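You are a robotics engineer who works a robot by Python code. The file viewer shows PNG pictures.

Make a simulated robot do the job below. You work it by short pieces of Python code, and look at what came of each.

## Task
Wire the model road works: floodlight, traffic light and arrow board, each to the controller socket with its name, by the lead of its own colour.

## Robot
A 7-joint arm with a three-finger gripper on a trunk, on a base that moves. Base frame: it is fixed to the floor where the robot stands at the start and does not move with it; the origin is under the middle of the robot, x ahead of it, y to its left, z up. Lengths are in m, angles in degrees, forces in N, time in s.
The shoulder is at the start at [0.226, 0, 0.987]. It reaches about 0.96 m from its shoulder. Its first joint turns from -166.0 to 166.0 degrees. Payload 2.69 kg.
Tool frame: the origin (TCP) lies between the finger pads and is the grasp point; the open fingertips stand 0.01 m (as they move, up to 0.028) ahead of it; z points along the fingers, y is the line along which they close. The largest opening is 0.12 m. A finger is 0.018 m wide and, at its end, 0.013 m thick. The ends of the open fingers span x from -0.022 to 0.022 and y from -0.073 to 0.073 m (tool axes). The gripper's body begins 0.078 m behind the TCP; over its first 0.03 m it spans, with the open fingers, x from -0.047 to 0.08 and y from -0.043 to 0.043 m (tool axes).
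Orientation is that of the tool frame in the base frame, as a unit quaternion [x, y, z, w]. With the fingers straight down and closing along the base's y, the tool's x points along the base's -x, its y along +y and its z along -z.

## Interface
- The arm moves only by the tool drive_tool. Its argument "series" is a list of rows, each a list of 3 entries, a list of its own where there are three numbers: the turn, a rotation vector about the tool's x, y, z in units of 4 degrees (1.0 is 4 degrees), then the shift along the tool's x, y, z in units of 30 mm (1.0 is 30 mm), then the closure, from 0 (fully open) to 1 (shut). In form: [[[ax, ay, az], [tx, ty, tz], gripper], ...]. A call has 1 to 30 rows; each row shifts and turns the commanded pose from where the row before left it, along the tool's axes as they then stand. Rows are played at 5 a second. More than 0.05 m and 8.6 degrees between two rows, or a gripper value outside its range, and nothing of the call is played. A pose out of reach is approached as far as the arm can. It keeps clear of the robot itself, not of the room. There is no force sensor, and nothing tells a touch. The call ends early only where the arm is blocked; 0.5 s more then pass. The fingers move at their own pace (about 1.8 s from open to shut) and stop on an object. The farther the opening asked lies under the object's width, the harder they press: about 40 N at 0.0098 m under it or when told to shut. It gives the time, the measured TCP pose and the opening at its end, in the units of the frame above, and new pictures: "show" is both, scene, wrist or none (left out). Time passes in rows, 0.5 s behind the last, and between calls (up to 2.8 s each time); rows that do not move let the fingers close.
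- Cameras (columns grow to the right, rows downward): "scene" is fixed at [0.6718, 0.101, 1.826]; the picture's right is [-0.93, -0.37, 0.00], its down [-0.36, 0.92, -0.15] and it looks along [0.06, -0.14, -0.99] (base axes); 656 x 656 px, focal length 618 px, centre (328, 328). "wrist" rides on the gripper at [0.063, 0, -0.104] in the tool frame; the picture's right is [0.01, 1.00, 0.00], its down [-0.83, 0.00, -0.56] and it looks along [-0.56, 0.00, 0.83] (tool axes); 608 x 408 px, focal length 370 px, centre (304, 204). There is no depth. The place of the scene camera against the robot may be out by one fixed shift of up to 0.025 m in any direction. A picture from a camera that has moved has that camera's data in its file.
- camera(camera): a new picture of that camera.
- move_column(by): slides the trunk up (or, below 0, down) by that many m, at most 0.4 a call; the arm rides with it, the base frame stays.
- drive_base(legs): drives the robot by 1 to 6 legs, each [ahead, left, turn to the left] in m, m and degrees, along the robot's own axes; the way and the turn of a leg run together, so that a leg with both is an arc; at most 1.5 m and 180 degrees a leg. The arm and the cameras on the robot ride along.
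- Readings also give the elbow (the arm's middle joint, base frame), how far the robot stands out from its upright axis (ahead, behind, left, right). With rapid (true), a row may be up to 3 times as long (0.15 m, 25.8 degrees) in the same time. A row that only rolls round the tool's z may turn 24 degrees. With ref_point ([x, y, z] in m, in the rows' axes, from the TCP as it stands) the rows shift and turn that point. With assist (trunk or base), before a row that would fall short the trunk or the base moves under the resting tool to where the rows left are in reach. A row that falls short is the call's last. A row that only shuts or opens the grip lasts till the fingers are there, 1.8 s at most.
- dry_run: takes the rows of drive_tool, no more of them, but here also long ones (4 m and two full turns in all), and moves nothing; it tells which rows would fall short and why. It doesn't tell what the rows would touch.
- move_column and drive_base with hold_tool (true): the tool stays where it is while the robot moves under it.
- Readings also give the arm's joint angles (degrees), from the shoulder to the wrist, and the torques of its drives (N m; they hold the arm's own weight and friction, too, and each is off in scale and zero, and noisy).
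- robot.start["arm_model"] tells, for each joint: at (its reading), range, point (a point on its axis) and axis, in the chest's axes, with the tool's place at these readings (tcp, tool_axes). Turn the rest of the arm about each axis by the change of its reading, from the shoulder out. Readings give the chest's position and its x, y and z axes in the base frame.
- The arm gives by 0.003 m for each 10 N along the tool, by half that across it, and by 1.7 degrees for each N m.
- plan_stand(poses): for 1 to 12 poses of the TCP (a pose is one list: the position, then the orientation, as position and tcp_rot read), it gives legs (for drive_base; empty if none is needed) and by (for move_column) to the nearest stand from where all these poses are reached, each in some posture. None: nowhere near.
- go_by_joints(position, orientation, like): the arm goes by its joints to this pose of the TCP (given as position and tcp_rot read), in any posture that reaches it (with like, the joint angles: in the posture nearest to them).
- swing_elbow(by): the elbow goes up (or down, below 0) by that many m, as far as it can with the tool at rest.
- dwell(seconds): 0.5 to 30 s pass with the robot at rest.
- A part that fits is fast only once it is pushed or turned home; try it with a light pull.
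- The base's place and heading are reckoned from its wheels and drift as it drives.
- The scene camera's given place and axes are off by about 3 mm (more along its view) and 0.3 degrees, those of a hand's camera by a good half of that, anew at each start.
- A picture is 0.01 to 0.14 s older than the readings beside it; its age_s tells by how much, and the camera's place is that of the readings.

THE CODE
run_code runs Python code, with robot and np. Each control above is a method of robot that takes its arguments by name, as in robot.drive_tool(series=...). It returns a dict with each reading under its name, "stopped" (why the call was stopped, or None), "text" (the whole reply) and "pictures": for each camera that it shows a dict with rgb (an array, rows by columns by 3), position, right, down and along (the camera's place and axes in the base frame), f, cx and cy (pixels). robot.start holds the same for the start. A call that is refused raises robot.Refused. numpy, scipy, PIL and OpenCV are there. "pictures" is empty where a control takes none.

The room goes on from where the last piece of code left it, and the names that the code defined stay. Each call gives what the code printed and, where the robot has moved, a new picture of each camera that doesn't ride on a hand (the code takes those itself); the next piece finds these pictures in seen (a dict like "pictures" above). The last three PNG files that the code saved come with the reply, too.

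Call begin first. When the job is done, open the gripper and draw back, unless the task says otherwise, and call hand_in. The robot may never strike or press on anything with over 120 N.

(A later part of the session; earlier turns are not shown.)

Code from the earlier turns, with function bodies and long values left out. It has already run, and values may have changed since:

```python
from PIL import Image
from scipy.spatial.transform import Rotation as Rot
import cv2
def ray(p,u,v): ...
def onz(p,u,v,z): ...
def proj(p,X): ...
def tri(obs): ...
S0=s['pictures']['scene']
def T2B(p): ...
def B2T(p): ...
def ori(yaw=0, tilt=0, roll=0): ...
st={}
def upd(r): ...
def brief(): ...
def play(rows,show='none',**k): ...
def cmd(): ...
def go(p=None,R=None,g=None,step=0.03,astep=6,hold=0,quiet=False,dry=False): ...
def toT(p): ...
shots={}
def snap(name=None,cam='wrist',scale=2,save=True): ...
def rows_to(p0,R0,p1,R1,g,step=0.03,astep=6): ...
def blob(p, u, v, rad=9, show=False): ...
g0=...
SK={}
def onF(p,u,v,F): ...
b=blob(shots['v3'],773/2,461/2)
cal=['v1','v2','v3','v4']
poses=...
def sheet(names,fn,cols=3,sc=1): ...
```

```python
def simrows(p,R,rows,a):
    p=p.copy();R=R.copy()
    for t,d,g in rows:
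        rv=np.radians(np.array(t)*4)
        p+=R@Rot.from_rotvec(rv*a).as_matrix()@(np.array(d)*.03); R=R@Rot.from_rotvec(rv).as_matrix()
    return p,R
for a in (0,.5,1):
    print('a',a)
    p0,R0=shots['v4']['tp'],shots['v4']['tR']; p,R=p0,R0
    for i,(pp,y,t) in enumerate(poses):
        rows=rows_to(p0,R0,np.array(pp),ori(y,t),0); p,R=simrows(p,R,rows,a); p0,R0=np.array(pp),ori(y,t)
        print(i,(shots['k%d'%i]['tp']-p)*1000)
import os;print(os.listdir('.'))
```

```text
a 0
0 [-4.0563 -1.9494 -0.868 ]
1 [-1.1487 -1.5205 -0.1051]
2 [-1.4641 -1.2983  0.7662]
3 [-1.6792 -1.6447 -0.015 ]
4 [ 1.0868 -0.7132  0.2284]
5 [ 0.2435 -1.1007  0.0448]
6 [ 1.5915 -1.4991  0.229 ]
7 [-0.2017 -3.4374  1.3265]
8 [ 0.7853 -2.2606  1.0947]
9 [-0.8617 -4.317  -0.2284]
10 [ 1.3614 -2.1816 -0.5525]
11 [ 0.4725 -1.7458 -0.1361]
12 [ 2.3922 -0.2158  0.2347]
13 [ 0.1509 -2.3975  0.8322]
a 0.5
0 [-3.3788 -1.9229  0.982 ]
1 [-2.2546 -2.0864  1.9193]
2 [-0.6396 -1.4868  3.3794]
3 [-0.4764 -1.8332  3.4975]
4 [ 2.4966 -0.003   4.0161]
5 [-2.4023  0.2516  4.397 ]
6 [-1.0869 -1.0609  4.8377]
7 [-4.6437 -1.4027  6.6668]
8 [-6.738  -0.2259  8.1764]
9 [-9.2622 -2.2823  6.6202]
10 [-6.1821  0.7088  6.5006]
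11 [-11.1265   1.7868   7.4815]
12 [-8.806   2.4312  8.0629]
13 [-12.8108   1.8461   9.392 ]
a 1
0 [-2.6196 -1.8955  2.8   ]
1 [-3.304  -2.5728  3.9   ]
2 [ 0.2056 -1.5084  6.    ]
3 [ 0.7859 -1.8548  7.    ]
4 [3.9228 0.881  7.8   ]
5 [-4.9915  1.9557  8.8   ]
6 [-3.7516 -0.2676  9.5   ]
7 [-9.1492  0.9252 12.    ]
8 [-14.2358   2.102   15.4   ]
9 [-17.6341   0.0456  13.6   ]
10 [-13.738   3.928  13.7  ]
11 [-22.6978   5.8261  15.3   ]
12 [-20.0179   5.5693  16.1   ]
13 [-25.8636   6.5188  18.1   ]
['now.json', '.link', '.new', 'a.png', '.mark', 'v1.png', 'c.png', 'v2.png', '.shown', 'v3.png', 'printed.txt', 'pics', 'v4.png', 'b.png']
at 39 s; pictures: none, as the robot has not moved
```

View /workdir/runs/start0/a.png

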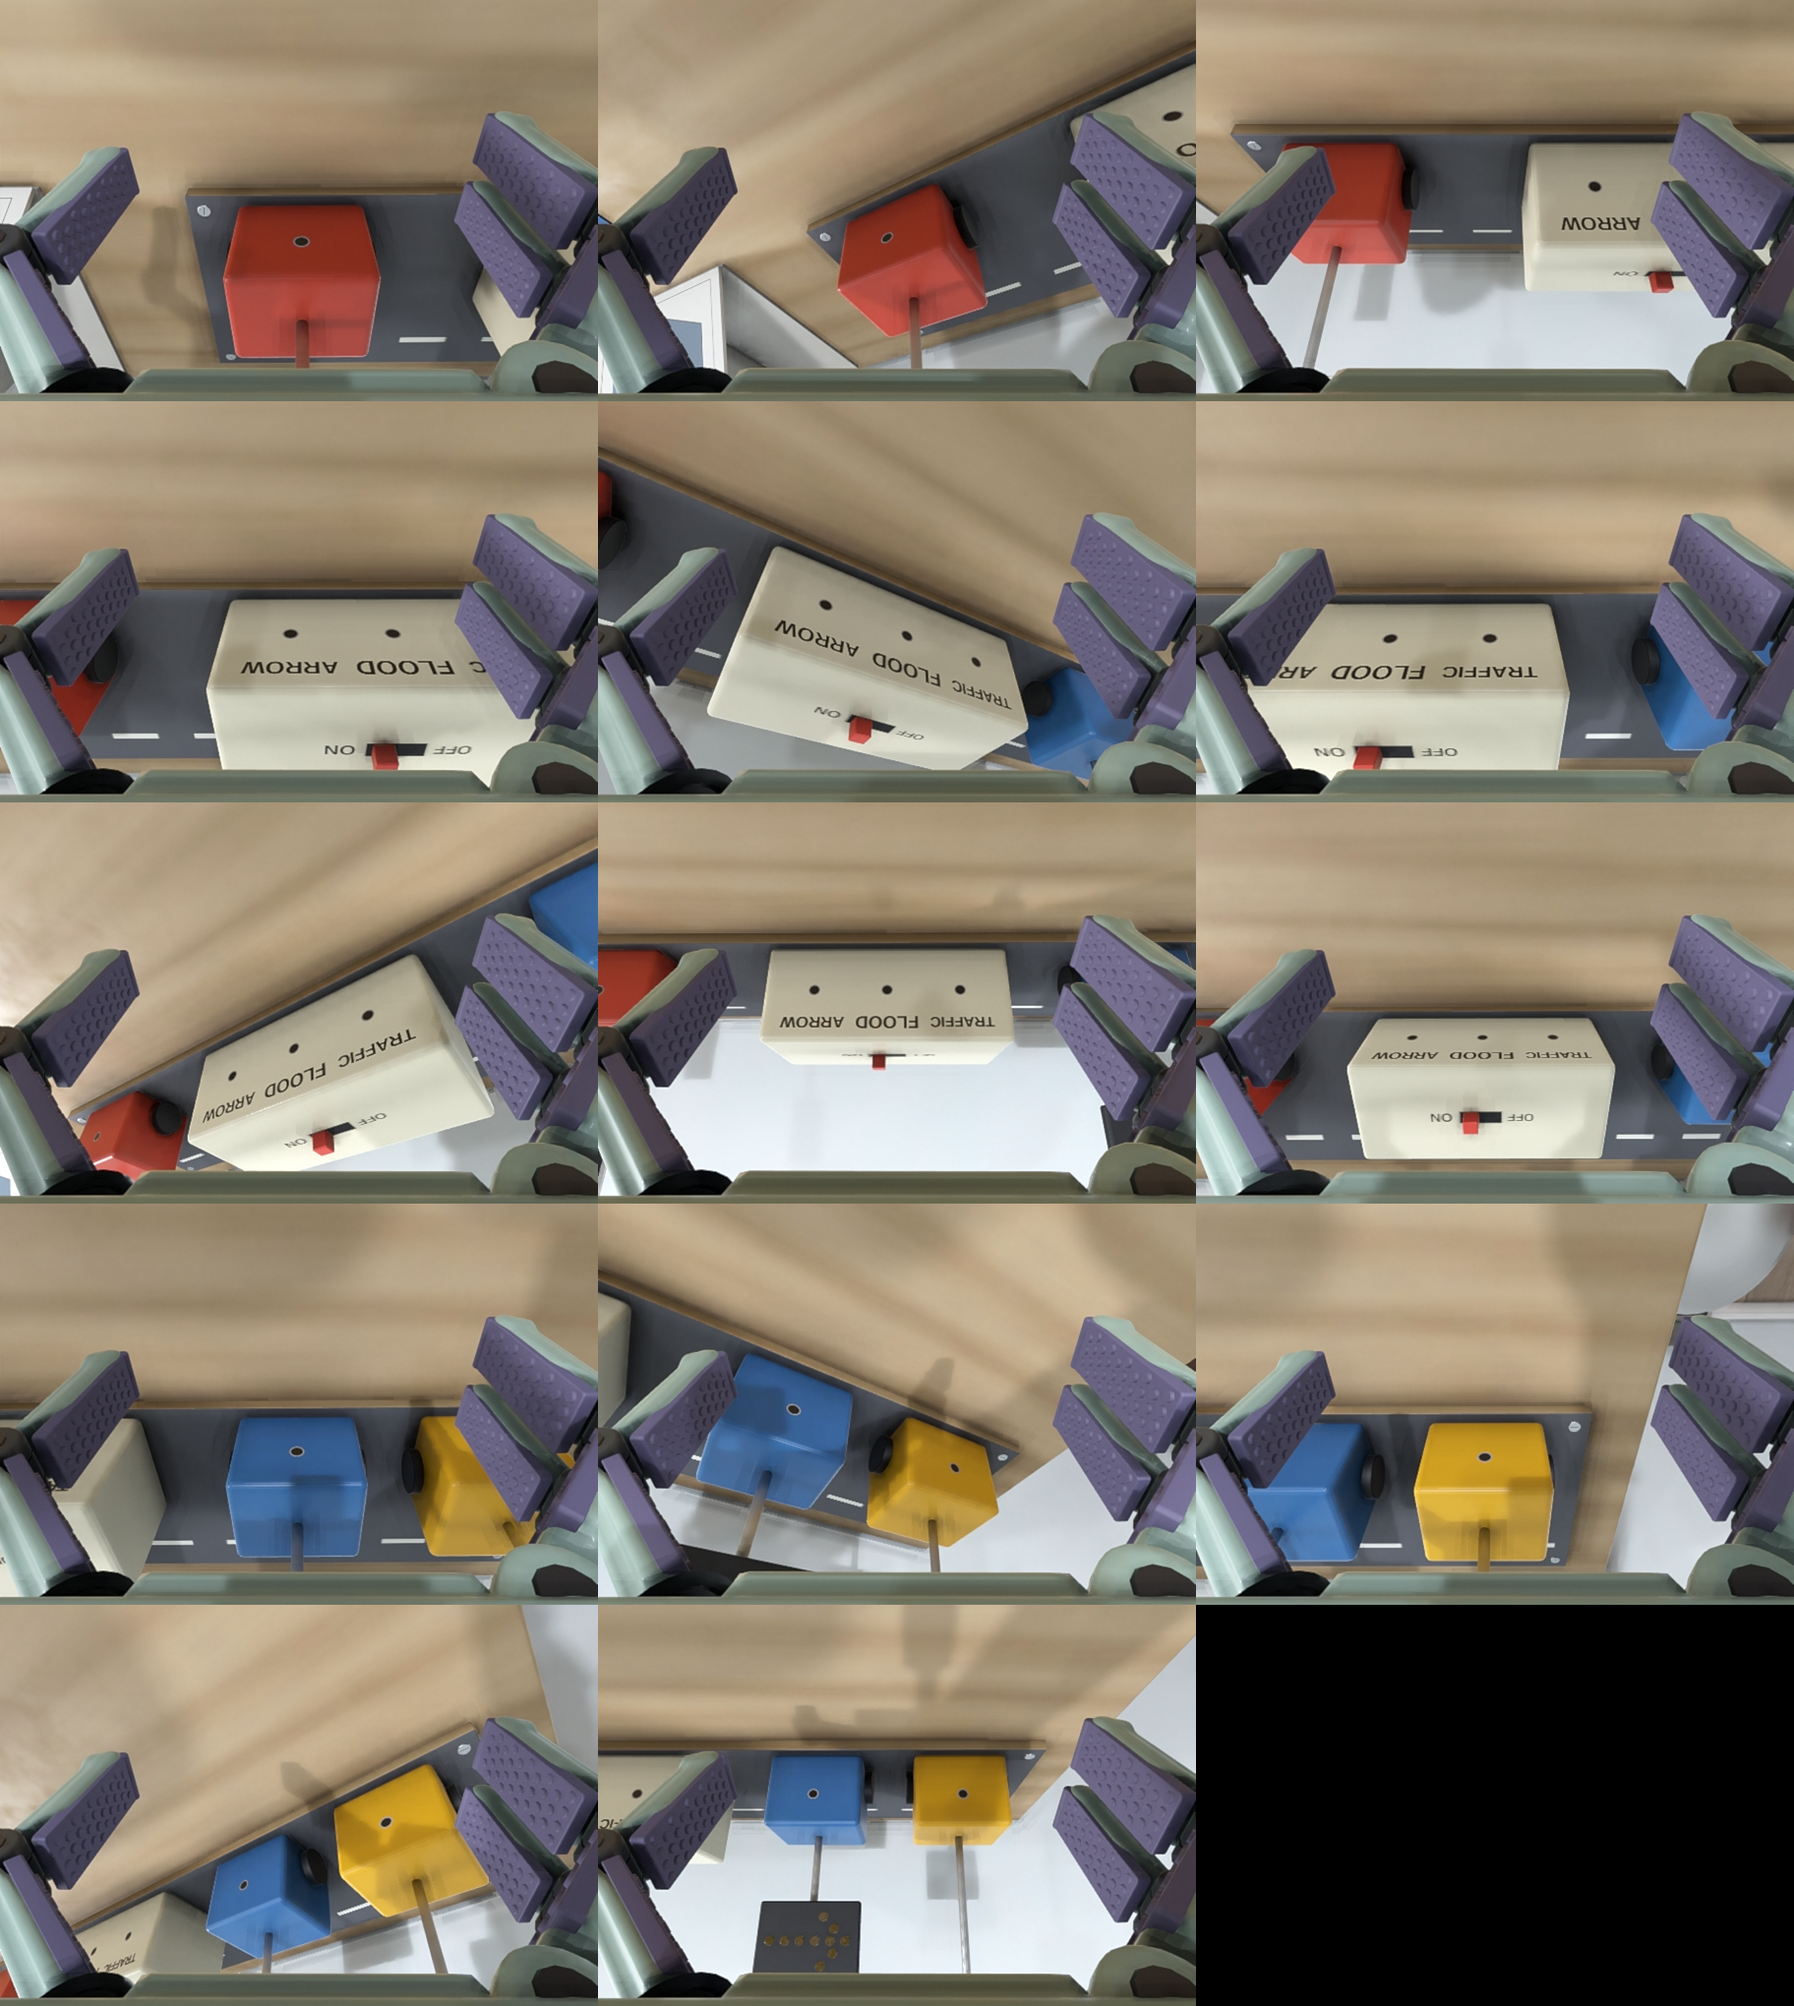

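```python
def rows_to(p0,R0,p1,R1,g,step=0.03,astep=6):
    rv=Rot.from_matrix(R0.T@R1).as_rotvec()
    n=max(1,int(np.ceil(np.linalg.norm(p1-p0)/step-1e-9)),int(np.ceil(np.degrees(np.linalg.norm(rv))/astep-1e-9)))
    rows=[];R=R0.copy()
    for i in range(n):
        d=R.T@((p1-p0)/n)
        rows.append([list(map(float,np.degrees(rv)/n/4)),list(map(float,d/0.03)),float(g)])
        R=R@Rot.from_rotvec(rv/n).as_matrix()
    return rows
st['cp']=None
# camera in tool frame from each shot
for n in cal:
    p=shots[n]; Rc=np.c_[p['right'],p['down'],p['along']]
    print(n,p['tR'].T@(p['position']-p['tp']),np.degrees(Rot.from_matrix(p['tR'].T@Rc).as_rotvec()))
vis={'v1':['dR','cA','cF','cT','dB'],'v2':['cA','cF','cT'],'v3':['dB','dY'],'v4':['dR'],'k0':['dR'],'k1':['dR','cA'],'k2':['cA'],'k3':['cA','cF'],'k4':['cA','cF','cT'],'k5':['cF','cT'],'k6':['dR','cA','cF','cT'],'k7':['cA','cF','cT'],'k8':['cA','cF','cT'],'k9':['dB'],'k10':['dB','dY'],'k11':['dY'],'k12':['dB','dY'],'k13':['cT','dB','dY']}
OBS=[]
for n,ks in vis.items():
    for k in ks:
        uv=proj(shots[n],SK[k]); b=blob(shots[n],*uv,rad=14)
        if b is not None: b=blob(shots[n],b[0],b[1],rad=int(b[2]/2+5))
        print(n,k,uv,b)
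        if b is not None: OBS.append((n,k,b[0],b[1]))
```

```text
v1 [ 0.064  -0.0007 -0.1052] [-26.4067 -26.5727  86.9243]
v2 [ 0.0634 -0.0003 -0.1042] [-26.469  -26.2801  86.8499]
v3 [ 0.0641 -0.0001 -0.1051] [-26.5651 -26.3064  86.8553]
v4 [ 0.0643 -0.001  -0.1044] [-26.454  -26.4444  86.8321]
k0 [ 0.0607 -0.0013 -0.1041] [-26.6759 -26.3341  86.9235]
k1 [ 0.0624  0.0003 -0.1037] [-26.589  -26.3957  86.8797]
k2 [ 0.0607  0.     -0.1036] [-26.4941 -26.3325  86.7982]
k3 [ 0.0633  0.0009 -0.1035] [-26.5843 -26.5139  86.8627]
k4 [ 0.0627  0.0006 -0.1047] [-26.4838 -26.1461  86.9746]
k5 [ 0.0619 -0.0012 -0.1044] [-26.4097 -26.2881  86.8313]
k6 [ 0.0626 -0.0011 -0.1039] [-26.5436 -26.4761  86.9052]
k7 [ 0.0625  0.001  -0.1046] [-26.4071 -26.5184  86.8592]
k8 [ 0.0626  0.0006 -0.103 ] [-26.5487 -26.4803  86.8409]
k9 [ 0.0621  0.0003 -0.1042] [-26.5886 -26.3424  86.8463]
k10 [ 0.0634  0.0008 -0.1055] [-26.4232 -26.4409  86.9223]
k11 [ 0.0632 -0.0011 -0.1039] [-26.5968 -26.3853  86.9095]
k12 [ 0.0637 -0.0007 -0.1051] [-26.3627 -26.4635  86.902 ]
k13 [ 0.0641 -0.0009 -0.1035] [-26.6485 -26.2861  86.8929]
v1 dR [ 44.9152 183.8951] [ 44.8448 184.7157   5.875    4.25  ]
v1 cA [197.6022 185.1728] [197.3152 185.6165   6.375    4.5   ]
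v1 cF [248.3335 185.5972] [248.2416 185.9284   6.25     4.625 ]
v1 cT [299.216  185.9517] [299.1692 186.2368   6.375    4.625 ]
v1 dB [431.8819 186.6768] [431.8958 187.0545   5.5      3.875 ]
v2 cA [220.8291 236.078 ] [221.348  235.3628  10.875    8.5   ]
v2 cF [304.3198 235.8835] [304.4999 235.3617  10.75     8.5   ]
v2 cT [387.4718 235.7338] [387.5788 235.3023  10.875    8.625 ]
v3 dB [203.6354 231.5874] [203.6314 231.015   10.       7.25  ]
v3 dY [386.5131 231.2672] [386.5261 231.2974  10.375    7.875 ]
v4 dR [274.9782 237.1787] [275.0959 235.8089  10.125    7.75  ]
k0 dR [308.505 242.876] [306.5664 245.7371  13.125    8.    ]
k1 dR [291.9562 241.4098] [293.8586 241.8006   9.125    8.    ]
k1 cA [599.0917 106.3393] None
k2 cA [415.0486 189.759 ] None
k3 cA [298.5191 232.9176] [295.5143 236.5999  13.5      8.25  ]
k3 cF [402.3569 234.6198] [399.4757 236.3525  14.       8.25  ]
k4 cA [236.6851 207.3307] [231.6225 207.3558  11.75     9.375 ]
k4 cF [316.3967 238.9389] [314.2258 238.6843   9.875    9.25  ]
k4 cT [385.2906 265.7351] [384.4521 265.3098   8.625    8.875 ]
k5 cF [196.4607 238.7099] [197.4908 241.535   13.375    8.25  ]
k5 cT [299.6224 239.4656] [298.8219 241.2543  13.375    8.25  ]
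k6 dR [ 96.585  340.4632] [ 98.7286 339.9719   4.875    6.75  ]
k6 cA [230.2145 279.3376] [236.3075 278.2936   7.375    8.75  ]
k6 cF [295.6017 250.7475] [298.8597 250.2579   8.75     9.125 ]
k6 cT [372.4751 216.5939] [373.9597 216.5798  10.875    9.5   ]
k7 cA [220.8369 193.2257] [220.1234 190.8008   9.5      8.5   ]
k7 cF [294.5644 191.6688] [294.0307 190.6571   9.625    8.625 ]
k7 cT [368.5925 190.7748] [368.1774 190.5112   9.625    8.625 ]
k8 cA [220.916  234.7511] [219.9574 239.3019   9.25     4.125 ]
k8 cF [292.2948 236.6095] [291.3859 239.0894   9.25     4.    ]
k8 cT [363.9068 237.3655] [362.8702 238.8116   9.5      4.125 ]
k9 dB [301.564  252.9756] [301.8884 252.2164  11.25     7.125 ]
k10 dB [196.4539 209.0462] [198.9542 209.5067  10.875    8.    ]
k10 dY [360.6739 268.7166] [362.865  268.9391   7.75     7.875 ]
k11 dY [295.7589 259.9443] [293.6153 257.8496  12.       7.5   ]
k12 dB [248.898  285.1293] [247.8189 285.1152   6.       7.125 ]
k12 dY [394.7729 220.1748] [392.5025 221.3098  10.125    8.5   ]
k13 cT [ 35.6706 194.3278] [ 39.8521 192.3287   9.125    8.125 ]
k13 dB [219.1193 192.2392] [218.7572 192.2544   7.75     7.    ]
k13 dY [372.3117 191.7285] [371.1171 192.2755   8.625    7.5   ]
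at 39 s; pictures: none, as the robot has not moved
```

```python
from scipy.optimize import least_squares
def M(p,R):
    T=np.eye(4);T[:3,:3]=R;T[:3,3]=p;return T
def V(x): return M(x[:3],Rot.from_rotvec(x[3:6]).as_matrix())
def unV(T): return np.r_[T[:3,3],Rot.from_matrix(T[:3,:3]).as_rotvec()]
def rowsT(rows):
    T=np.eye(4)
    for t,d,g in rows: T=T@M(np.array(d)*.03,Rot.from_rotvec(np.radians(np.array(t)*4)).as_matrix())
    return T
def rows_old(p0,R0,p1,R1,g,step=0.03,astep=6):
    rv=Rot.from_matrix(R0.T@R1).as_rotvec()
    n=max(1,int(np.ceil(np.linalg.norm(p1-p0)/step-1e-9)),int(np.ceil(np.degrees(np.linalg.norm(rv))/astep-1e-9)))
    rows=[];R=R0.copy()
    for i in range(n):
        R=R@Rot.from_rotvec(rv/n).as_matrix(); rows.append([np.degrees(rv)/n/4,R.T@((p1-p0)/n)/.03,g])
    return rows
D={'v1':np.eye(4)}; cur=np.eye(4)
p0,R0=shots['v1']['tp'],shots['v1']['tR']
for n,pp in (('v2',[0.88,0.245,0.85]),('v3',[0.88,0.485,0.85]),('v4',[0.88,0.06,0.85])):
    cur=cur@rowsT(rows_old(p0,R0,np.array(pp),ori(0,15),0)); D[n]=cur; p0,R0=np.array(pp),ori(0,15)
p0,R0=shots['v4']['tp'],shots['v4']['tR']
for i,(pp,y,t) in enumerate(poses):
    cur=cur@rowsT(rows_old(p0,R0,np.array(pp),ori(y,t),0)); D['k%d'%i]=cur; p0,R0=np.array(pp),ori(y,t)
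C0=M([0.0630,-0.0002,-0.1042],Rot.from_rotvec(np.radians([-26.51,-26.38,86.88])).as_matrix())
def camT(p): 
    Rc=np.c_[p['right'],p['down'],p['along']]; return M(p['position'],Rot.from_matrix(Rc).as_matrix())
def perr(A,B): return np.r_[(A[:3,3]-B[:3,3])*1000,np.degrees(Rot.from_matrix(A[:3,:3]@B[:3,:3].T).as_rotvec())]
A0=M(shots['v1']['tp'],shots['v1']['tR'])
wt=np.array([1,1,1,8,8,8])
def fa(x): return np.concatenate([np.r_[perr(M(shots[n]['tp'],shots[n]['tR']),A0@V(x)@D[n])*wt,perr(camT(shots[n])@np.linalg.inv(C0),A0@V(x)@D[n])*wt] for n in cal])
x=least_squares(fa,np.zeros(6)).x; A1=A0@V(x)
for n in cal: print(n,np.round(perr(M(shots[n]['tp'],shots[n]['tR']),A1@D[n]),2),np.round(perr(camT(shots[n])@np.linalg.inv(C0),A1@D[n]),2))
keys=list(SK)
def pj(Tc,X,f=369.8):
    d=Tc[:3,:3].T@(np.array(X)-Tc[:3,3]); return np.array([304+f*d[0]/d[2],204+f*d[1]/d[2]])
def fb(x,mode):
    C=C0@V(x[:6]); P=x[6:].reshape(-1,3); e=[]
    for n,k,u,v in OBS:
        T={'cmd':A1@D[n],'meas':M(shots[n]['tp'],shots[n]['tR']),'cam':camT(shots[n])@np.linalg.inv(C0)}[mode]
        e+=list(pj(T@C,P[keys.index(k)])-[u,v])
    return np.r_[e,x[:3]/0.002*.5,x[3:6]/0.003*.5]
for mode in ('meas','cam','cmd'):
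    o=least_squares(fb,np.r_[np.zeros(6),np.concatenate([SK[k] for k in keys])],args=(mode,),x_scale=1e-3)
    print(mode,'rms',np.sqrt(np.mean(o.fun[:-6]**2)),o.x[:3]*1000,np.degrees(o.x[3:6])); print(dict(zip(keys,o.x[6:].reshape(-1,3))))
for ob,e in zip(OBS,o.fun[:-6].reshape(-1,2)): print(ob[:2],np.round(e,2))
```

```text
v1 [ 3.17 -0.04  2.59 -0.17  0.22  0.15] [ 1.93 -0.96  3.25 -0.29  0.16 -0.  ]
v2 [-0.91 -1.22  1.16  0.03  0.02  0.2 ] [-1.38 -1.23  0.89  0.03  0.11  0.26]
v3 [-1.25 -0.67  1.43 -0.17 -0.12  0.06] [-2.55 -0.42  1.99 -0.11 -0.11  0.13]
v4 [ 1.25  1.84 -0.68  0.03 -0.09  0.31] [-0.    0.91 -0.82 -0.06 -0.1   0.31]
k0 [-2.69  0.13 -1.48  0.12  0.04  0.02] [-0.26 -0.7  -1.55  0.27 -0.04  0.01]
k1 [-0.06  0.48 -0.72  0.25  0.21 -0.18] [ 0.9   0.57 -1.13  0.26  0.14 -0.17]
k2 [-0.64  0.67  0.16 -0.   -0.22  0.19] [ 1.7   0.96  0.51 -0.04 -0.18  0.26]
k3 [-1.17  0.44 -0.55 -0.04  0.36  0.02] [-1.25  1.5  -1.1  -0.08  0.23  0.01]
k4 [ 1.57  1.26 -0.34 -0.21 -0.25 -0.06] [ 1.01  2.1  -0.04 -0.17 -0.02 -0.06]
k5 [ 0.21  0.94 -0.46 -0.09 -0.11  0.02] [ 1.05 -0.02 -0.37 -0.11  0.01  0.09]
k6 [ 1.53  0.43 -0.31 -0.03 -0.06  0.1 ] [ 1.4  -0.67 -0.47 -0.09 -0.12  0.05]
k7 [-0.01 -1.75  0.7   0.17 -0.07 -0.18] [ 0.15 -0.89  1.38  0.07 -0.09 -0.29]
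k8 [ 0.87 -0.42  0.52 -0.   -0.12 -0.03] [ 1.23  0.27 -0.65 -0.05 -0.21 -0.01]
k9 [-1.62 -2.34 -0.69  0.03 -0.09 -0.32] [-0.64 -1.68 -0.66  0.09 -0.12 -0.27]
k10 [ 0.49 -0.31 -1.04  0.06 -0.   -0.03] [-0.47  0.08  0.17 -0.01 -0.02 -0.1 ]
k11 [-0.91  0.2  -0.55 -0.25  0.21 -0.09] [-1.03 -0.6  -0.83 -0.19  0.16 -0.11]
k12 [ 1.03  1.62 -0.22  0.24 -0.01 -0.3 ] [-0.2   1.47  0.47  0.17  0.1  -0.37]
k13 [-0.96 -0.8   0.29 -0.08 -0.11 -0.14] [-1.49 -1.18 -0.85  0.03 -0.14 -0.03]
meas rms 0.7764835752217547 [ 0.0906  1.4457 -1.8758] [ 0.0656 -0.1147  0.0594]
{'cT': array([0.9684, 0.294 , 0.8044]), 'cF': array([0.9693, 0.244 , 0.8038]), 'cA': array([0.9695, 0.194 , 0.8039]), 'dB': array([0.9679, 0.4241, 0.8039]), 'dR': array([0.9695, 0.0445, 0.8034]), 'dY': array([0.968 , 0.5344, 0.8037])}
cam rms 0.6197804024560755 [-0.7429 -0.4738 -0.1914] [ 0.0347  0.1364 -0.0136]
{'cT': array([0.9678, 0.2941, 0.8024]), 'cF': array([0.9673, 0.2443, 0.8031]), 'cA': array([0.9675, 0.1949, 0.8029]), 'dB': array([0.9677, 0.4244, 0.8016]), 'dR': array([0.9704, 0.0437, 0.8007]), 'dY': array([0.9662, 0.5344, 0.8022])}
cmd rms 1.1974622024828458 [ 0.7399 -3.3257 -1.4336] [-0.8602 -0.2912 -0.2316]
{'cT': array([0.9674, 0.2943, 0.8028]), 'cF': array([0.9682, 0.244 , 0.8026]), 'cA': array([0.969 , 0.1939, 0.8024]), 'dB': array([0.9669, 0.4251, 0.8039]), 'dR': array([0.9686, 0.0438, 0.8041]), 'dY': array([0.9664, 0.5344, 0.8035])}
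('v1', 'dR') [-0.72  1.31]
('v1', 'cA') [-0.21  0.64]
('v1', 'cF') [-0.47  0.48]
('v1', 'cT') [-0.15  0.28]
('v1', 'dB') [1.24 1.16]
('v2', 'cA') [-2.49 -0.85]
('v2', 'cF') [-2.43 -0.94]
('v2', 'cT') [-1.12 -1.03]
('v3', 'dB') [-0.56  1.77]
('v3', 'dY') [0.59 1.29]
('v4', 'dR') [1.53 2.15]
('k0', 'dR') [-0.84 -2.17]
('k1', 'dR') [-0.79  0.29]
('k3', 'cA') [ 0.77 -2.18]
('k3', 'cF') [ 0.85 -2.44]
('k4', 'cA') [-0.04  1.93]
('k4', 'cF') [-0.26  1.17]
('k4', 'cT') [0.28 0.73]
('k5', 'cF') [1.89 0.56]
('k5', 'cT') [1.84 0.31]
('k6', 'dR') [ 1.49 -0.74]
('k6', 'cA') [1.49 0.21]
('k6', 'cF') [0.36 1.  ]
('k6', 'cT') [0.08 1.43]
('k7', 'cA') [-1.42 -0.06]
('k7', 'cF') [-1.75  0.41]
('k7', 'cT') [-1.14  0.85]
('k8', 'cA') [1.43 0.85]
('k8', 'cF') [0.98 0.54]
('k8', 'cT') [1.34 0.23]
('k9', 'dB') [-2.07 -0.5 ]
('k10', 'dB') [1.03 0.45]
('k10', 'dY') [-0.12 -0.17]
('k11', 'dY') [-1.11 -1.15]
('k12', 'dB') [ 0.65 -1.86]
('k12', 'dY') [0.92 0.13]
('k13', 'cT') [-1.24 -3.03]
('k13', 'dB') [-0.02 -0.76]
('k13', 'dY') [-0.04 -0.53]
at 39 s; pictures: none, as the robot has not moved
```

```python
SK={k:np.array([0.968,L,0.803]) for k,L in dict(dR=.044,cA=.194,cF=.244,cT=.294,dB=.424,dY=.534).items()}
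ST=toT(S0)
sob={'dY':(250.5/4,90+1257/4),'dB':(433/4,90+1046/4),'cT':(643/4,90+803/4),'cF':(720/4,90+712/4),'cA':(797/4,90+622/4),'dR':(1026/4,90+356/4)}
def fs(x):
    q=dict(ST);q['position']=ST['position']+x
    return np.concatenate([proj(q,SK[k])-sob[k] for k in sob])
o=least_squares(fs,np.zeros(3));print(o.x,o.fun)
SOFF=o.x
def scn(name=None):
    p=toT(robot.camera(camera='scene')['pictures']['scene']);p['position']=p['position']+SOFF
    if name: shots[name]=p
    return p
ST['position']=ST['position']+SOFF
for n,uv in dict(yA=(190.5,492),yB=(351,251.5),bA=(200.5,514),bB=(376.5,288),rA=(239,445),rB=(396,212.5),tabA=(203,599),tabB=(645,33),tabC=(0,431),box1=(343,125),box2=(470,221),sign=(315,128)).items(): print(n,onz(ST,*uv,.77))
print('board corner top',tri([(shots['v4'],358/2,377/2),(shots['k0'],190,199),(shots['k1'],819*1.002-608,235.5),(shots['k2'],1249*1.002-1216,137)]))
print('board corner bottom',tri([(shots['v4'],361/2,360/2),(shots['k0'],191,191),(shots['k1'],822*1.002-608,228),(shots['k2'],1251*1.002-1216,127)]))
# tracker of the commanded pose
Tcmd=A1@D['k13']; st['cp']=Tcmd[:3,3].copy(); st['cR']=Tcmd[:3,:3].copy()
go([0.80,0.2,0.90],ori(0,10))
go([0.745,-0.07,0.84],ori(-90,0),dry=True)
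```

```text
[ 0.0019 -0.0055 -0.0182] [-0.179  -0.2044 -0.2178 -0.1575 -0.3493  0.0483  0.1226 -0.0025  0.3673 -0.0407  0.2775  0.3753]
yA [0.7199 0.516  0.77  ]
yB [0.768  0.0345 0.77  ]
bA [0.6845 0.5321 0.77  ]
bB [0.6936 0.0576 0.77  ]
rA [0.7068 0.4086 0.77  ]
rB [ 0.7505 -0.0701  0.77  ]
tabA [0.5961 0.629  0.77  ]
tabB [ 0.6052 -0.6283  0.77  ]
tabC [1.0301 0.6396 0.77  ]
box1 [ 0.9249 -0.1396  0.77  ]
box2 [ 0.6403 -0.139   0.77  ]
sign [ 0.9603 -0.1037  0.77  ]
board corner top (array([ 0.9665, -0.0193,  0.7671]), [array([0.4, 1.8]), array([ 0.6, -0.5]), array([-0.1,  1.4]), array([-0.8, -3. ])])
board corner bottom (array([ 0.9668, -0.0204,  0.7589]), [array([0.1, 1.6]), array([1.4, 0.1]), array([-1.8,  1.7]), array([ 0.9, -3. ])])
t 41.8 p [0.7985 0.202  0.8978] yaw -0.1 z [ 0.1746  0.0041 -0.9846] w 0.1199 q [-58.1, 104.9, 74.0, 123.4, -101.9, -91.2, -68.1] stop None
every row is in reach
at 42 s; pictures: scene
```

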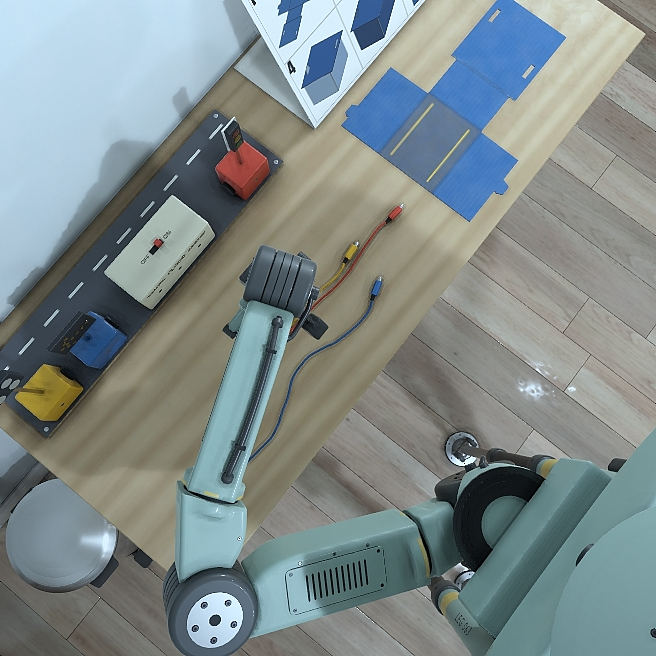

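```python
go([0.75,-0.03,0.86],ori(-45,0),hold=2); snap('p1')
go([0.75,-0.06,0.82],ori(-90,0),hold=2); snap('p2')
go([0.75,-0.06,0.82],ori(-90,0),g=0.7,hold=8); snap('p3');
```

```text
t 44.1 p [ 0.7484 -0.0256  0.8597] yaw -44.9 z [ 0.0005  0.0019 -1.    ] w 0.1199 q [-20.2, 103.0, 82.6, 110.1, -104.7, -92.3, -46.7] stop None
t 46.3 p [ 0.7488 -0.0578  0.8198] yaw -90.0 z [ 0.  0. -1.] w 0.1199 q [-14.8, 97.1, 85.2, 107.5, -98.3, -92.5, -3.7] stop None
t 49.2 p [ 0.7488 -0.0579  0.8197] yaw -90.0 z [ 0.  0. -1.] w 0.0356 q [-14.8, 97.1, 85.2, 107.4, -98.3, -92.5, -3.7] stop None
at 49 s; pictures: scene, p1.png, p2.png, p3.png
```

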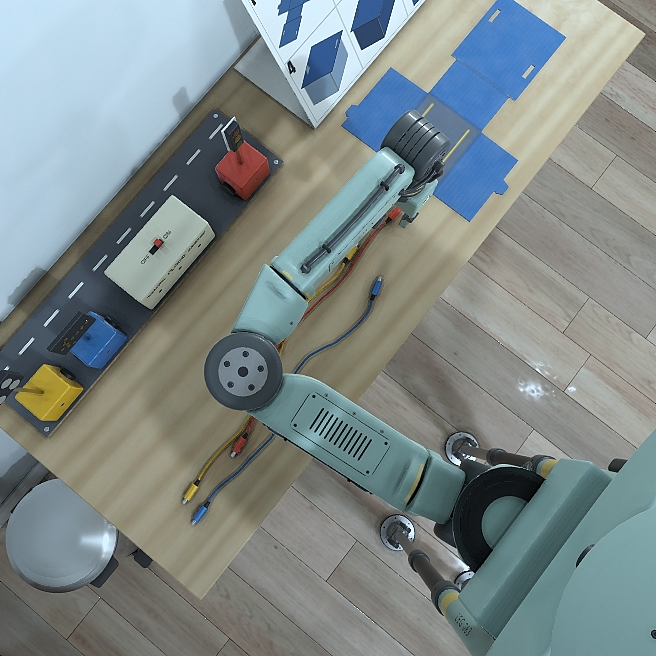

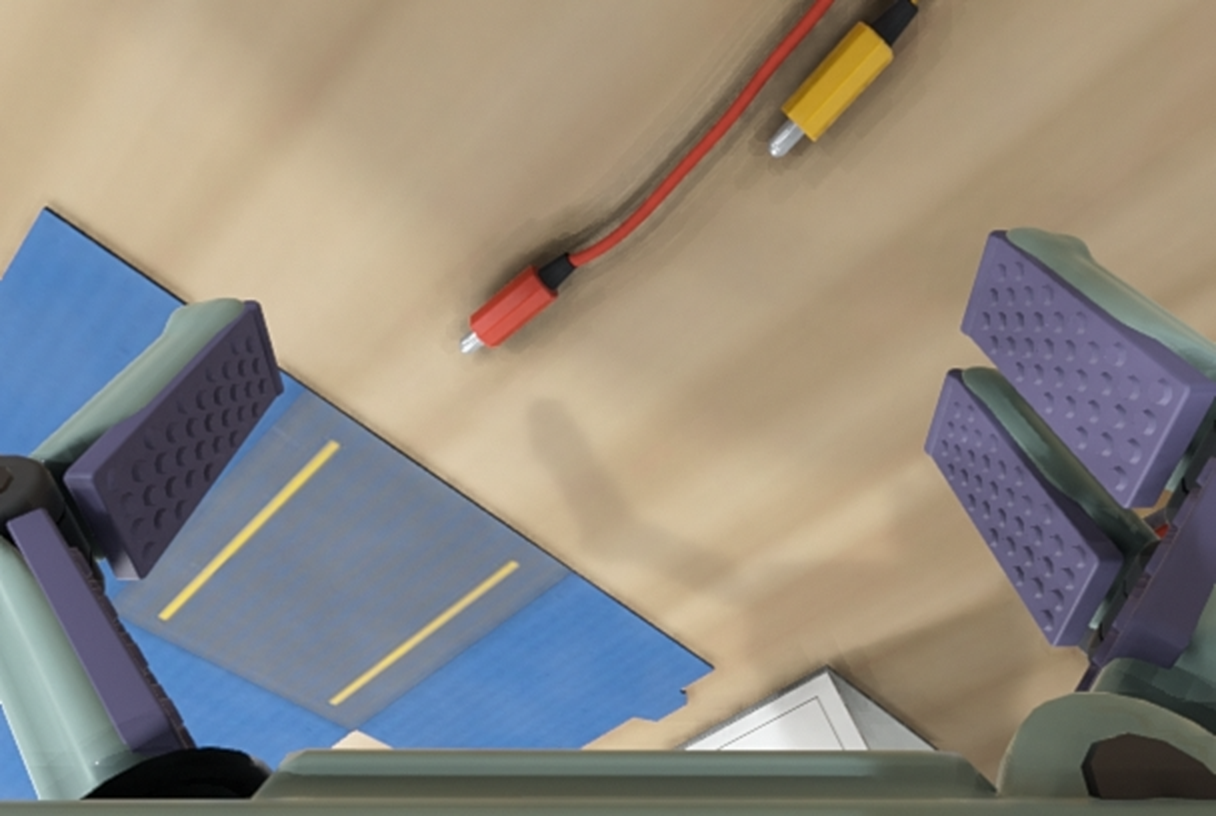

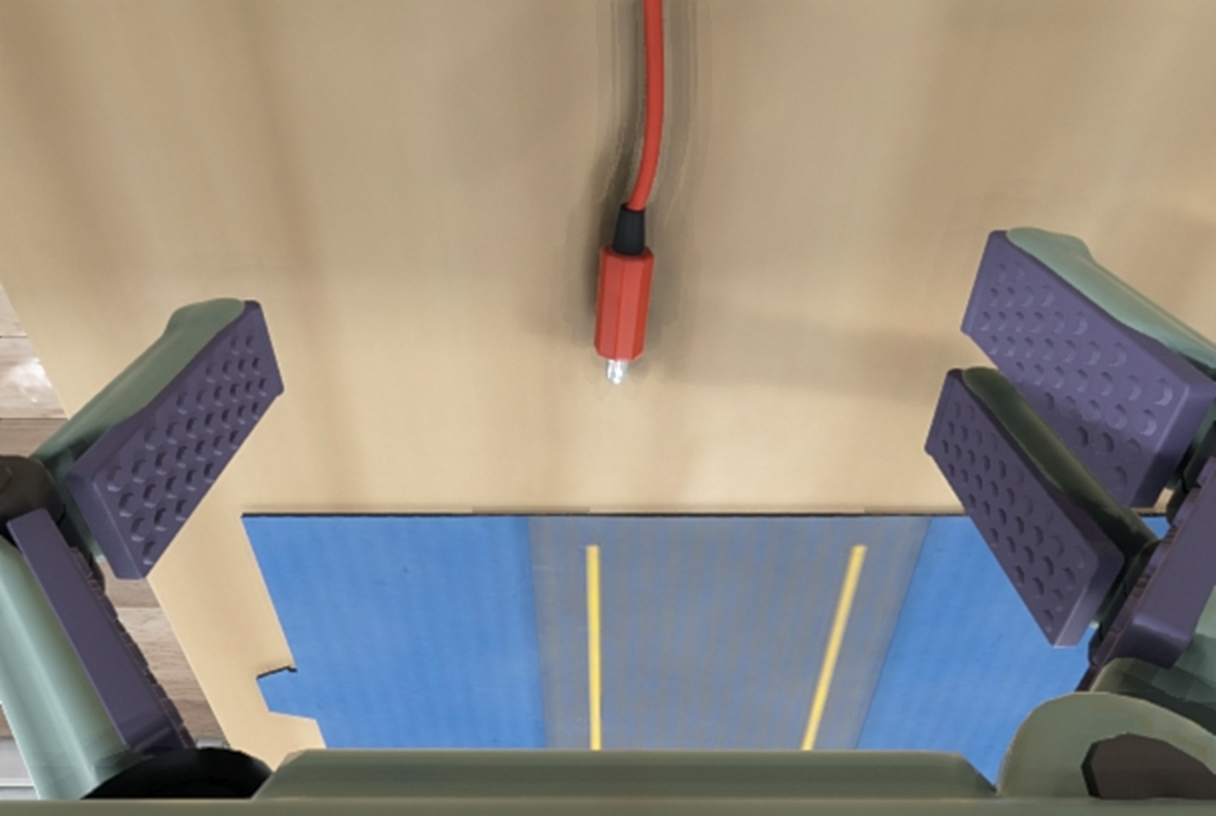

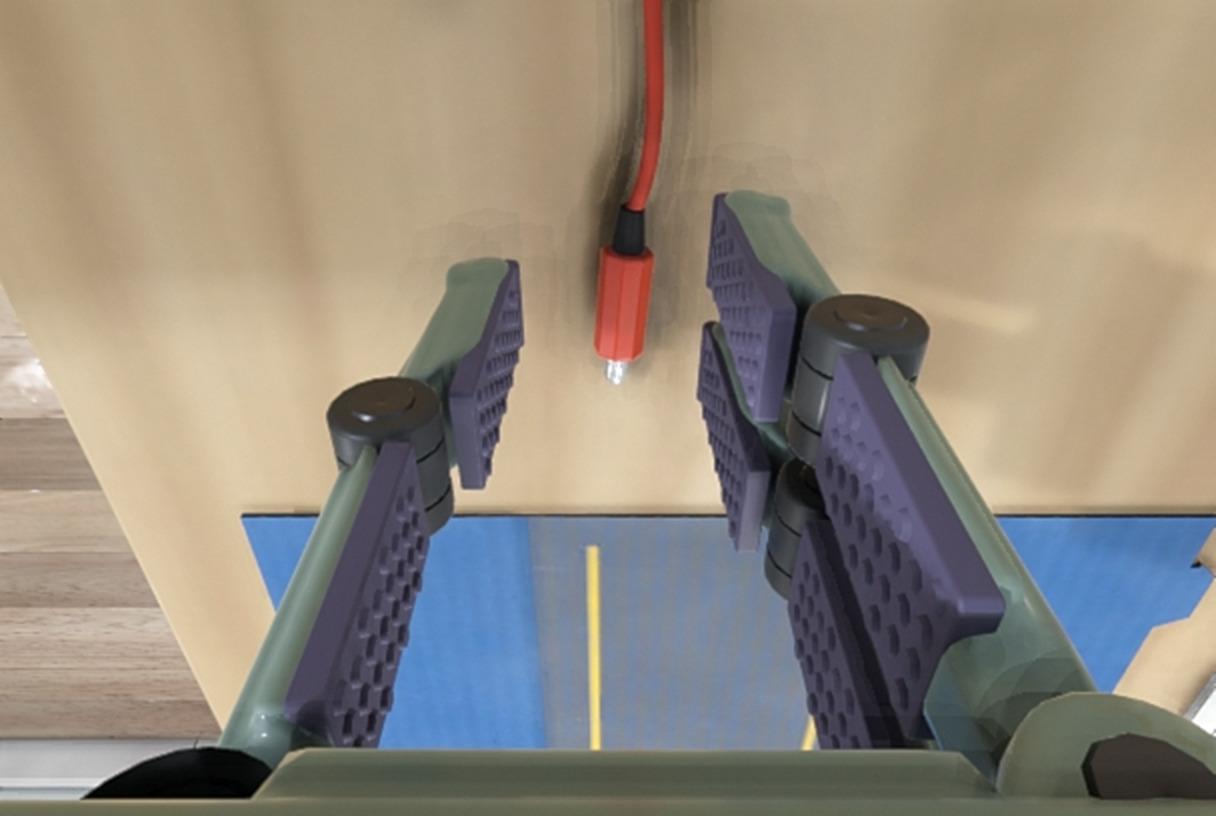

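```python
def crop(p,box,fn=None,sc=8,marks=(),grid=10):
    im=Image.fromarray(p['rgb']).crop(box); im=im.resize((im.width*sc,im.height*sc),Image.BICUBIC)
    from PIL import ImageDraw
    d=ImageDraw.Draw(im)
    if grid:
        for u in range((box[0]//grid+1)*grid,box[2],grid): d.line([((u-box[0])*sc,0),((u-box[0])*sc,8)],fill=(0,0,0)); d.text(((u-box[0])*sc+2,8),str(u),fill=(0,0,0))
        for v in range((box[1]//grid+1)*grid,box[3],grid): d.line([(0,(v-box[1])*sc),(8,(v-box[1])*sc)],fill=(0,0,0)); d.text((10,(v-box[1])*sc-5),str(v),fill=(0,0,0))
    for m in marks:
        x,y=(m[0]-box[0])*sc,(m[1]-box[1])*sc; d.ellipse([x-1.5,y-1.5,x+1.5,y+1.5],fill=m[2] if len(m)>2 else (0,255,0))
    if fn: im.save(fn)
    return im
CT={'position':C0[:3,3],'right':C0[:3,0],'down':C0[:3,1],'along':C0[:3,2],'f':369.8,'cx':304,'cy':204}
def onx(u,v,x): 
    o,d=ray(CT,u,v); return o+d*(x-o[0])/d[0]
print('single',onx(518/2,261/2,.009),onx(523/2,343/2,-.009),'open',onx(258/2,301/2,.009),onx(283/2,390/2,-.009))
print('double',onx(715/2,195/2,.022),onx(708/2,280/2,.004),onx(704/2,323/2,-.004),onx(698/2,398/2,-.022))
print('tip',tri([(shots['p1'],461/2,350/2),(shots['p2'],616/2,383/2)]))
print('rear',tri([(shots['p1'],571/2,261/2),(shots['p2'],634/2,208/2)]))
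print('card corner',tri([(shots['p1'],47/2,208/2),(shots['p2'],243/2,515/2)]))
print('yellow line',tri([(shots['p1'],336/2,443/2),(shots['p2'],592/2,546/2)]))
crop(shots['p2'],(270,90,360,200),'a1.png'); crop(shots['p1'],(370,0,480,90),'a2.png');
```

```text
single [ 0.009  -0.0167  0.0257] [-0.009  -0.017   0.0268] open [ 0.009  -0.0583  0.0082] [-0.009  -0.0587  0.0089]
double [0.022  0.0188 0.0244] [0.004  0.0195 0.0288] [-0.004   0.019   0.0262] [-0.022   0.0192  0.0268]
tip (array([ 0.7519, -0.0958,  0.7628]), [array([-0.1,  0.2]), array([-0. , -0.3])])
rear (array([ 0.7555, -0.0496,  0.7636]), [array([-0.1,  0.1]), array([ 0. , -0.2])])
card corner (array([ 0.6406, -0.1455,  0.7584]), [array([-0.1,  0. ]), array([-0.1, -0. ])])
yellow line (array([ 0.7452, -0.156 ,  0.7605]), [array([-0. , -0.1]), array([0. , 0.1])])
at 49 s; pictures: a1.png, a2.png
```

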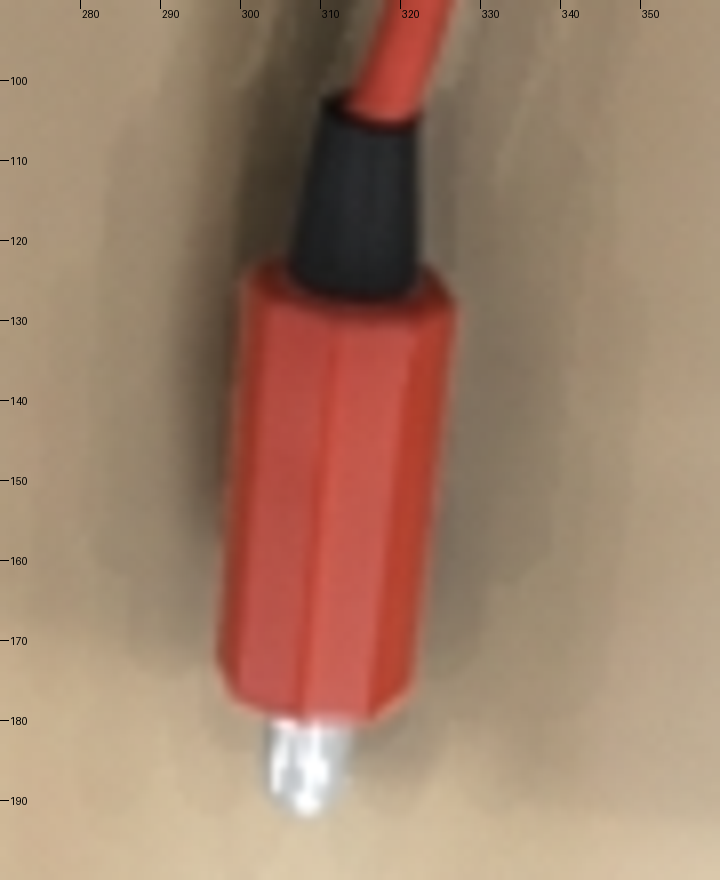

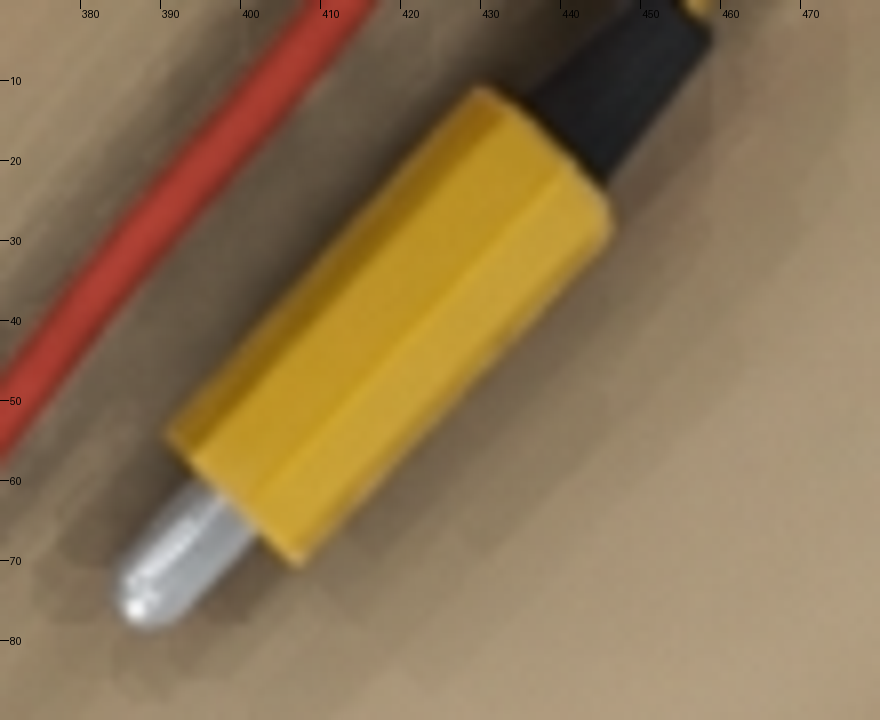

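```python
p=shots['p2']
a=onz(p,312,130,.7705);b=onz(p,307.5,180.5,.7705);t=onz(p,308,191,.7645);e=onz(p,316.5,102,.7645)
print(a,b,t,e,np.linalg.norm(a-b),np.linalg.norm((t-b)[:2]),np.linalg.norm((e-a)[:2]))
print('w',onz(p,300.3,128,.7645)-onz(p,327.2,128,.7645),'pin',onz(p,303,183,.7645)-onz(p,314,183,.7645))
p=shots['p1']
a=onz(p,441,20,.7705);b=onz(p,401,63,.7705);t=onz(p,386,77,.7645)
print(a,b,t,np.linalg.norm(a-b),np.linalg.norm((t-b)[:2]))
go(g=0.9,hold=4); snap('p4')
go(g=1.0,hold=4); snap('p5');
```

```text
[ 0.7533 -0.0591  0.7705] [ 0.7515 -0.0849  0.7705] [ 0.7519 -0.0946  0.7645] [ 0.7552 -0.0485  0.7645] 0.025878461866589837 0.009656747888687929 0.010793847832807416
w [-0.0123 -0.      0.    ] pin [-0.0055 -0.      0.    ]
[0.7673 0.0457 0.7705] [0.7698 0.0204 0.7705] [0.772  0.0106 0.7645] 0.025425335608340004 0.01008887355162606
t 50.8 p [ 0.7488 -0.0579  0.8197] yaw -90.0 z [ 0.  0. -1.] w 0.0115 q [-14.8, 97.1, 85.2, 107.4, -98.3, -92.5, -3.7] stop None
t 52.4 p [ 0.7488 -0.0579  0.8197] yaw -90.0 z [ 0.  0. -1.] w 0.0003 q [-14.8, 97.1, 85.2, 107.4, -98.3, -92.5, -3.7] stop None
at 52 s; pictures: scene, p4.png, p5.png
```

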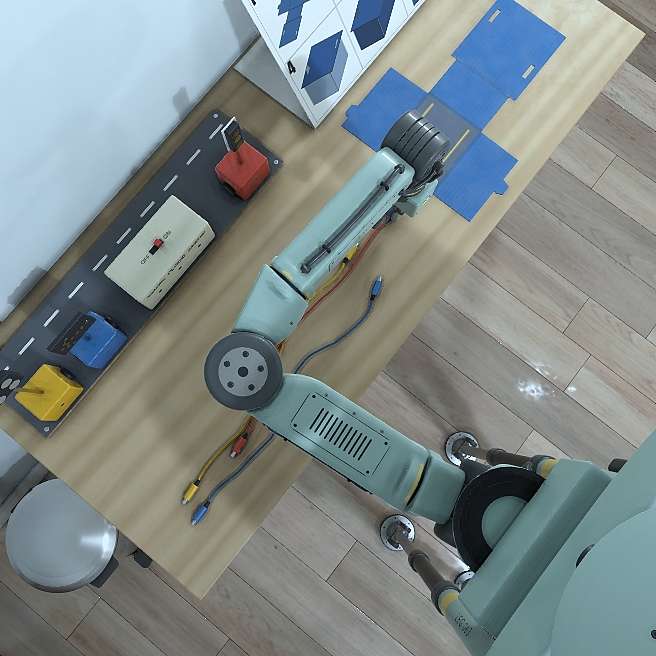

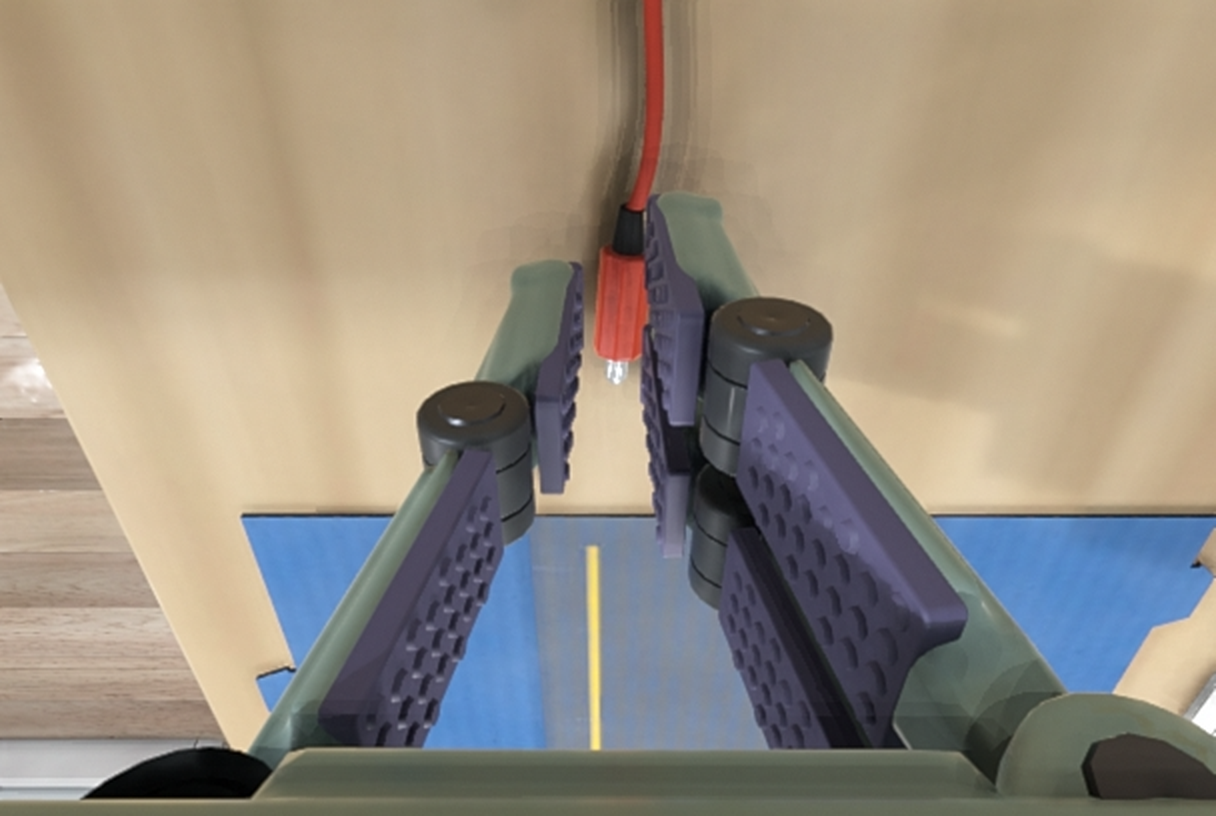

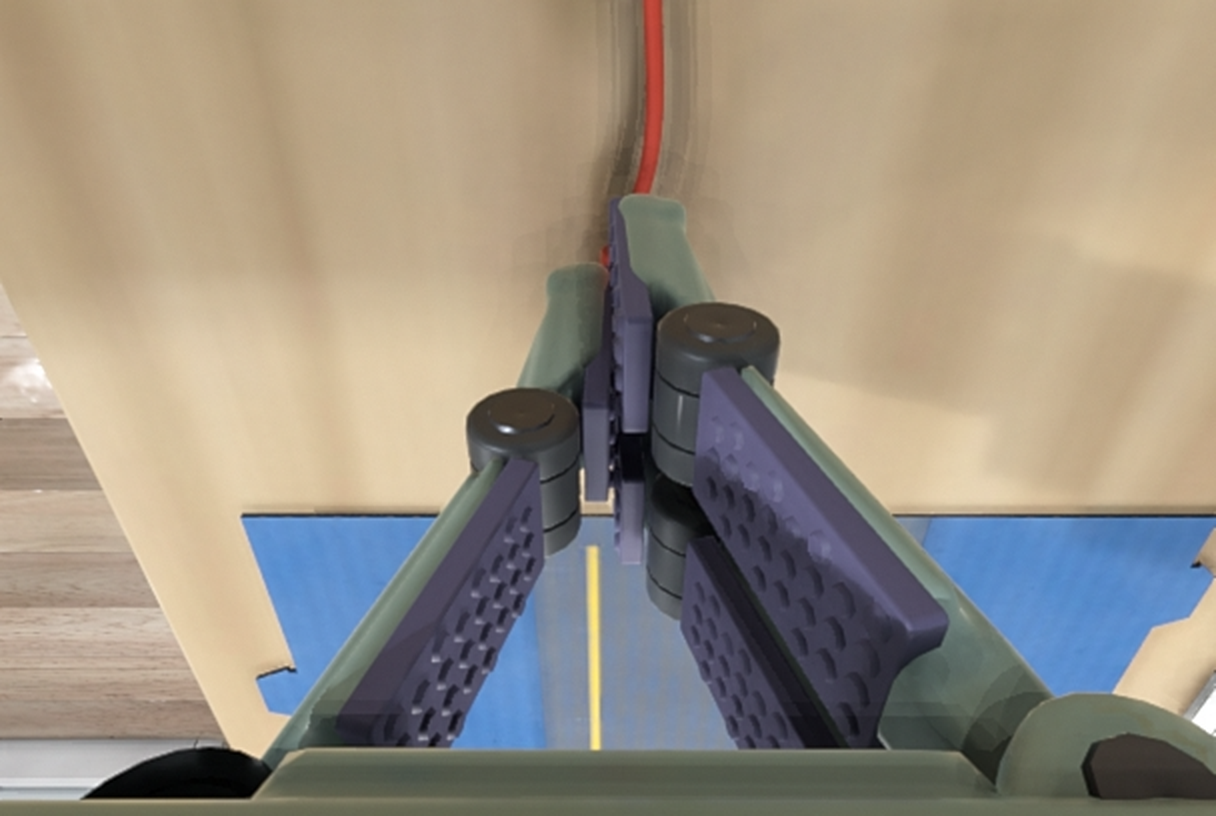

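```python
go([0.74,-0.06,0.85],ori(-45,0),g=0,quiet=True)
go([0.71,-0.07,0.815],ori(0,15),g=0,hold=2); snap('p6',save=False)
go([0.80,0.044,0.93],ori(0,35),hold=2); snap('h1',save=False)
go([0.87,0.15,0.95],ori(-35,35),hold=2); snap('h2',save=False)
go([0.88,0.33,0.97],ori(40,35),hold=2); snap('h3',save=False)
go([0.80,0.48,0.95],ori(0,40),hold=2); snap('h4',save=False)
go([0.88,0.60,0.97],ori(-35,35),hold=2); snap('h5',save=False)
sheet(['p6','h1','h2','h3','h4','h5'],'s1.png',cols=2)
```

```text
t 56.6 p [ 0.7107 -0.0682  0.8151] yaw 0.1 z [ 0.2543  0.0025 -0.9671] w 0.1194 q [-11.5, 107.6, 91.5, 120.5, -90.5, -84.9, -109.9] stop None
t 58.6 p [0.7998 0.0465 0.927 ] yaw -0.2 z [ 0.5719 -0.005  -0.8203] w 0.1194 q [-34.4, 109.2, 75.1, 129.3, -79.5, -93.2, -97.0] stop None
t 60.3 p [0.8707 0.1525 0.9485] yaw -35.4 z [ 0.4665 -0.3319 -0.8199] w 0.1194 q [-58.4, 93.9, 66.9, 122.8, -87.8, -77.2, -32.2] stop None
t 63.4 p [0.8819 0.3317 0.9723] yaw 40.0 z [ 0.4379  0.3688 -0.8199] w 0.1194 q [-63.2, 108.5, 72.7, 117.7, -79.5, -100.0, -94.1] stop None
t 65.3 p [0.799  0.482  0.9505] yaw 0.2 z [ 0.6467  0.0069 -0.7627] w 0.1194 q [-101.4, 87.3, 61.6, 127.2, -86.9, -78.2, -26.9] stop None
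t 67.3 p [0.8782 0.6009 0.9702] yaw -35.1 z [ 0.4726 -0.3308 -0.8168] w 0.1194 q [-83.9, 87.2, 60.0, 79.2, -103.5, -91.1, 36.1] stop None
at 67 s; pictures: scene, s1.png
```

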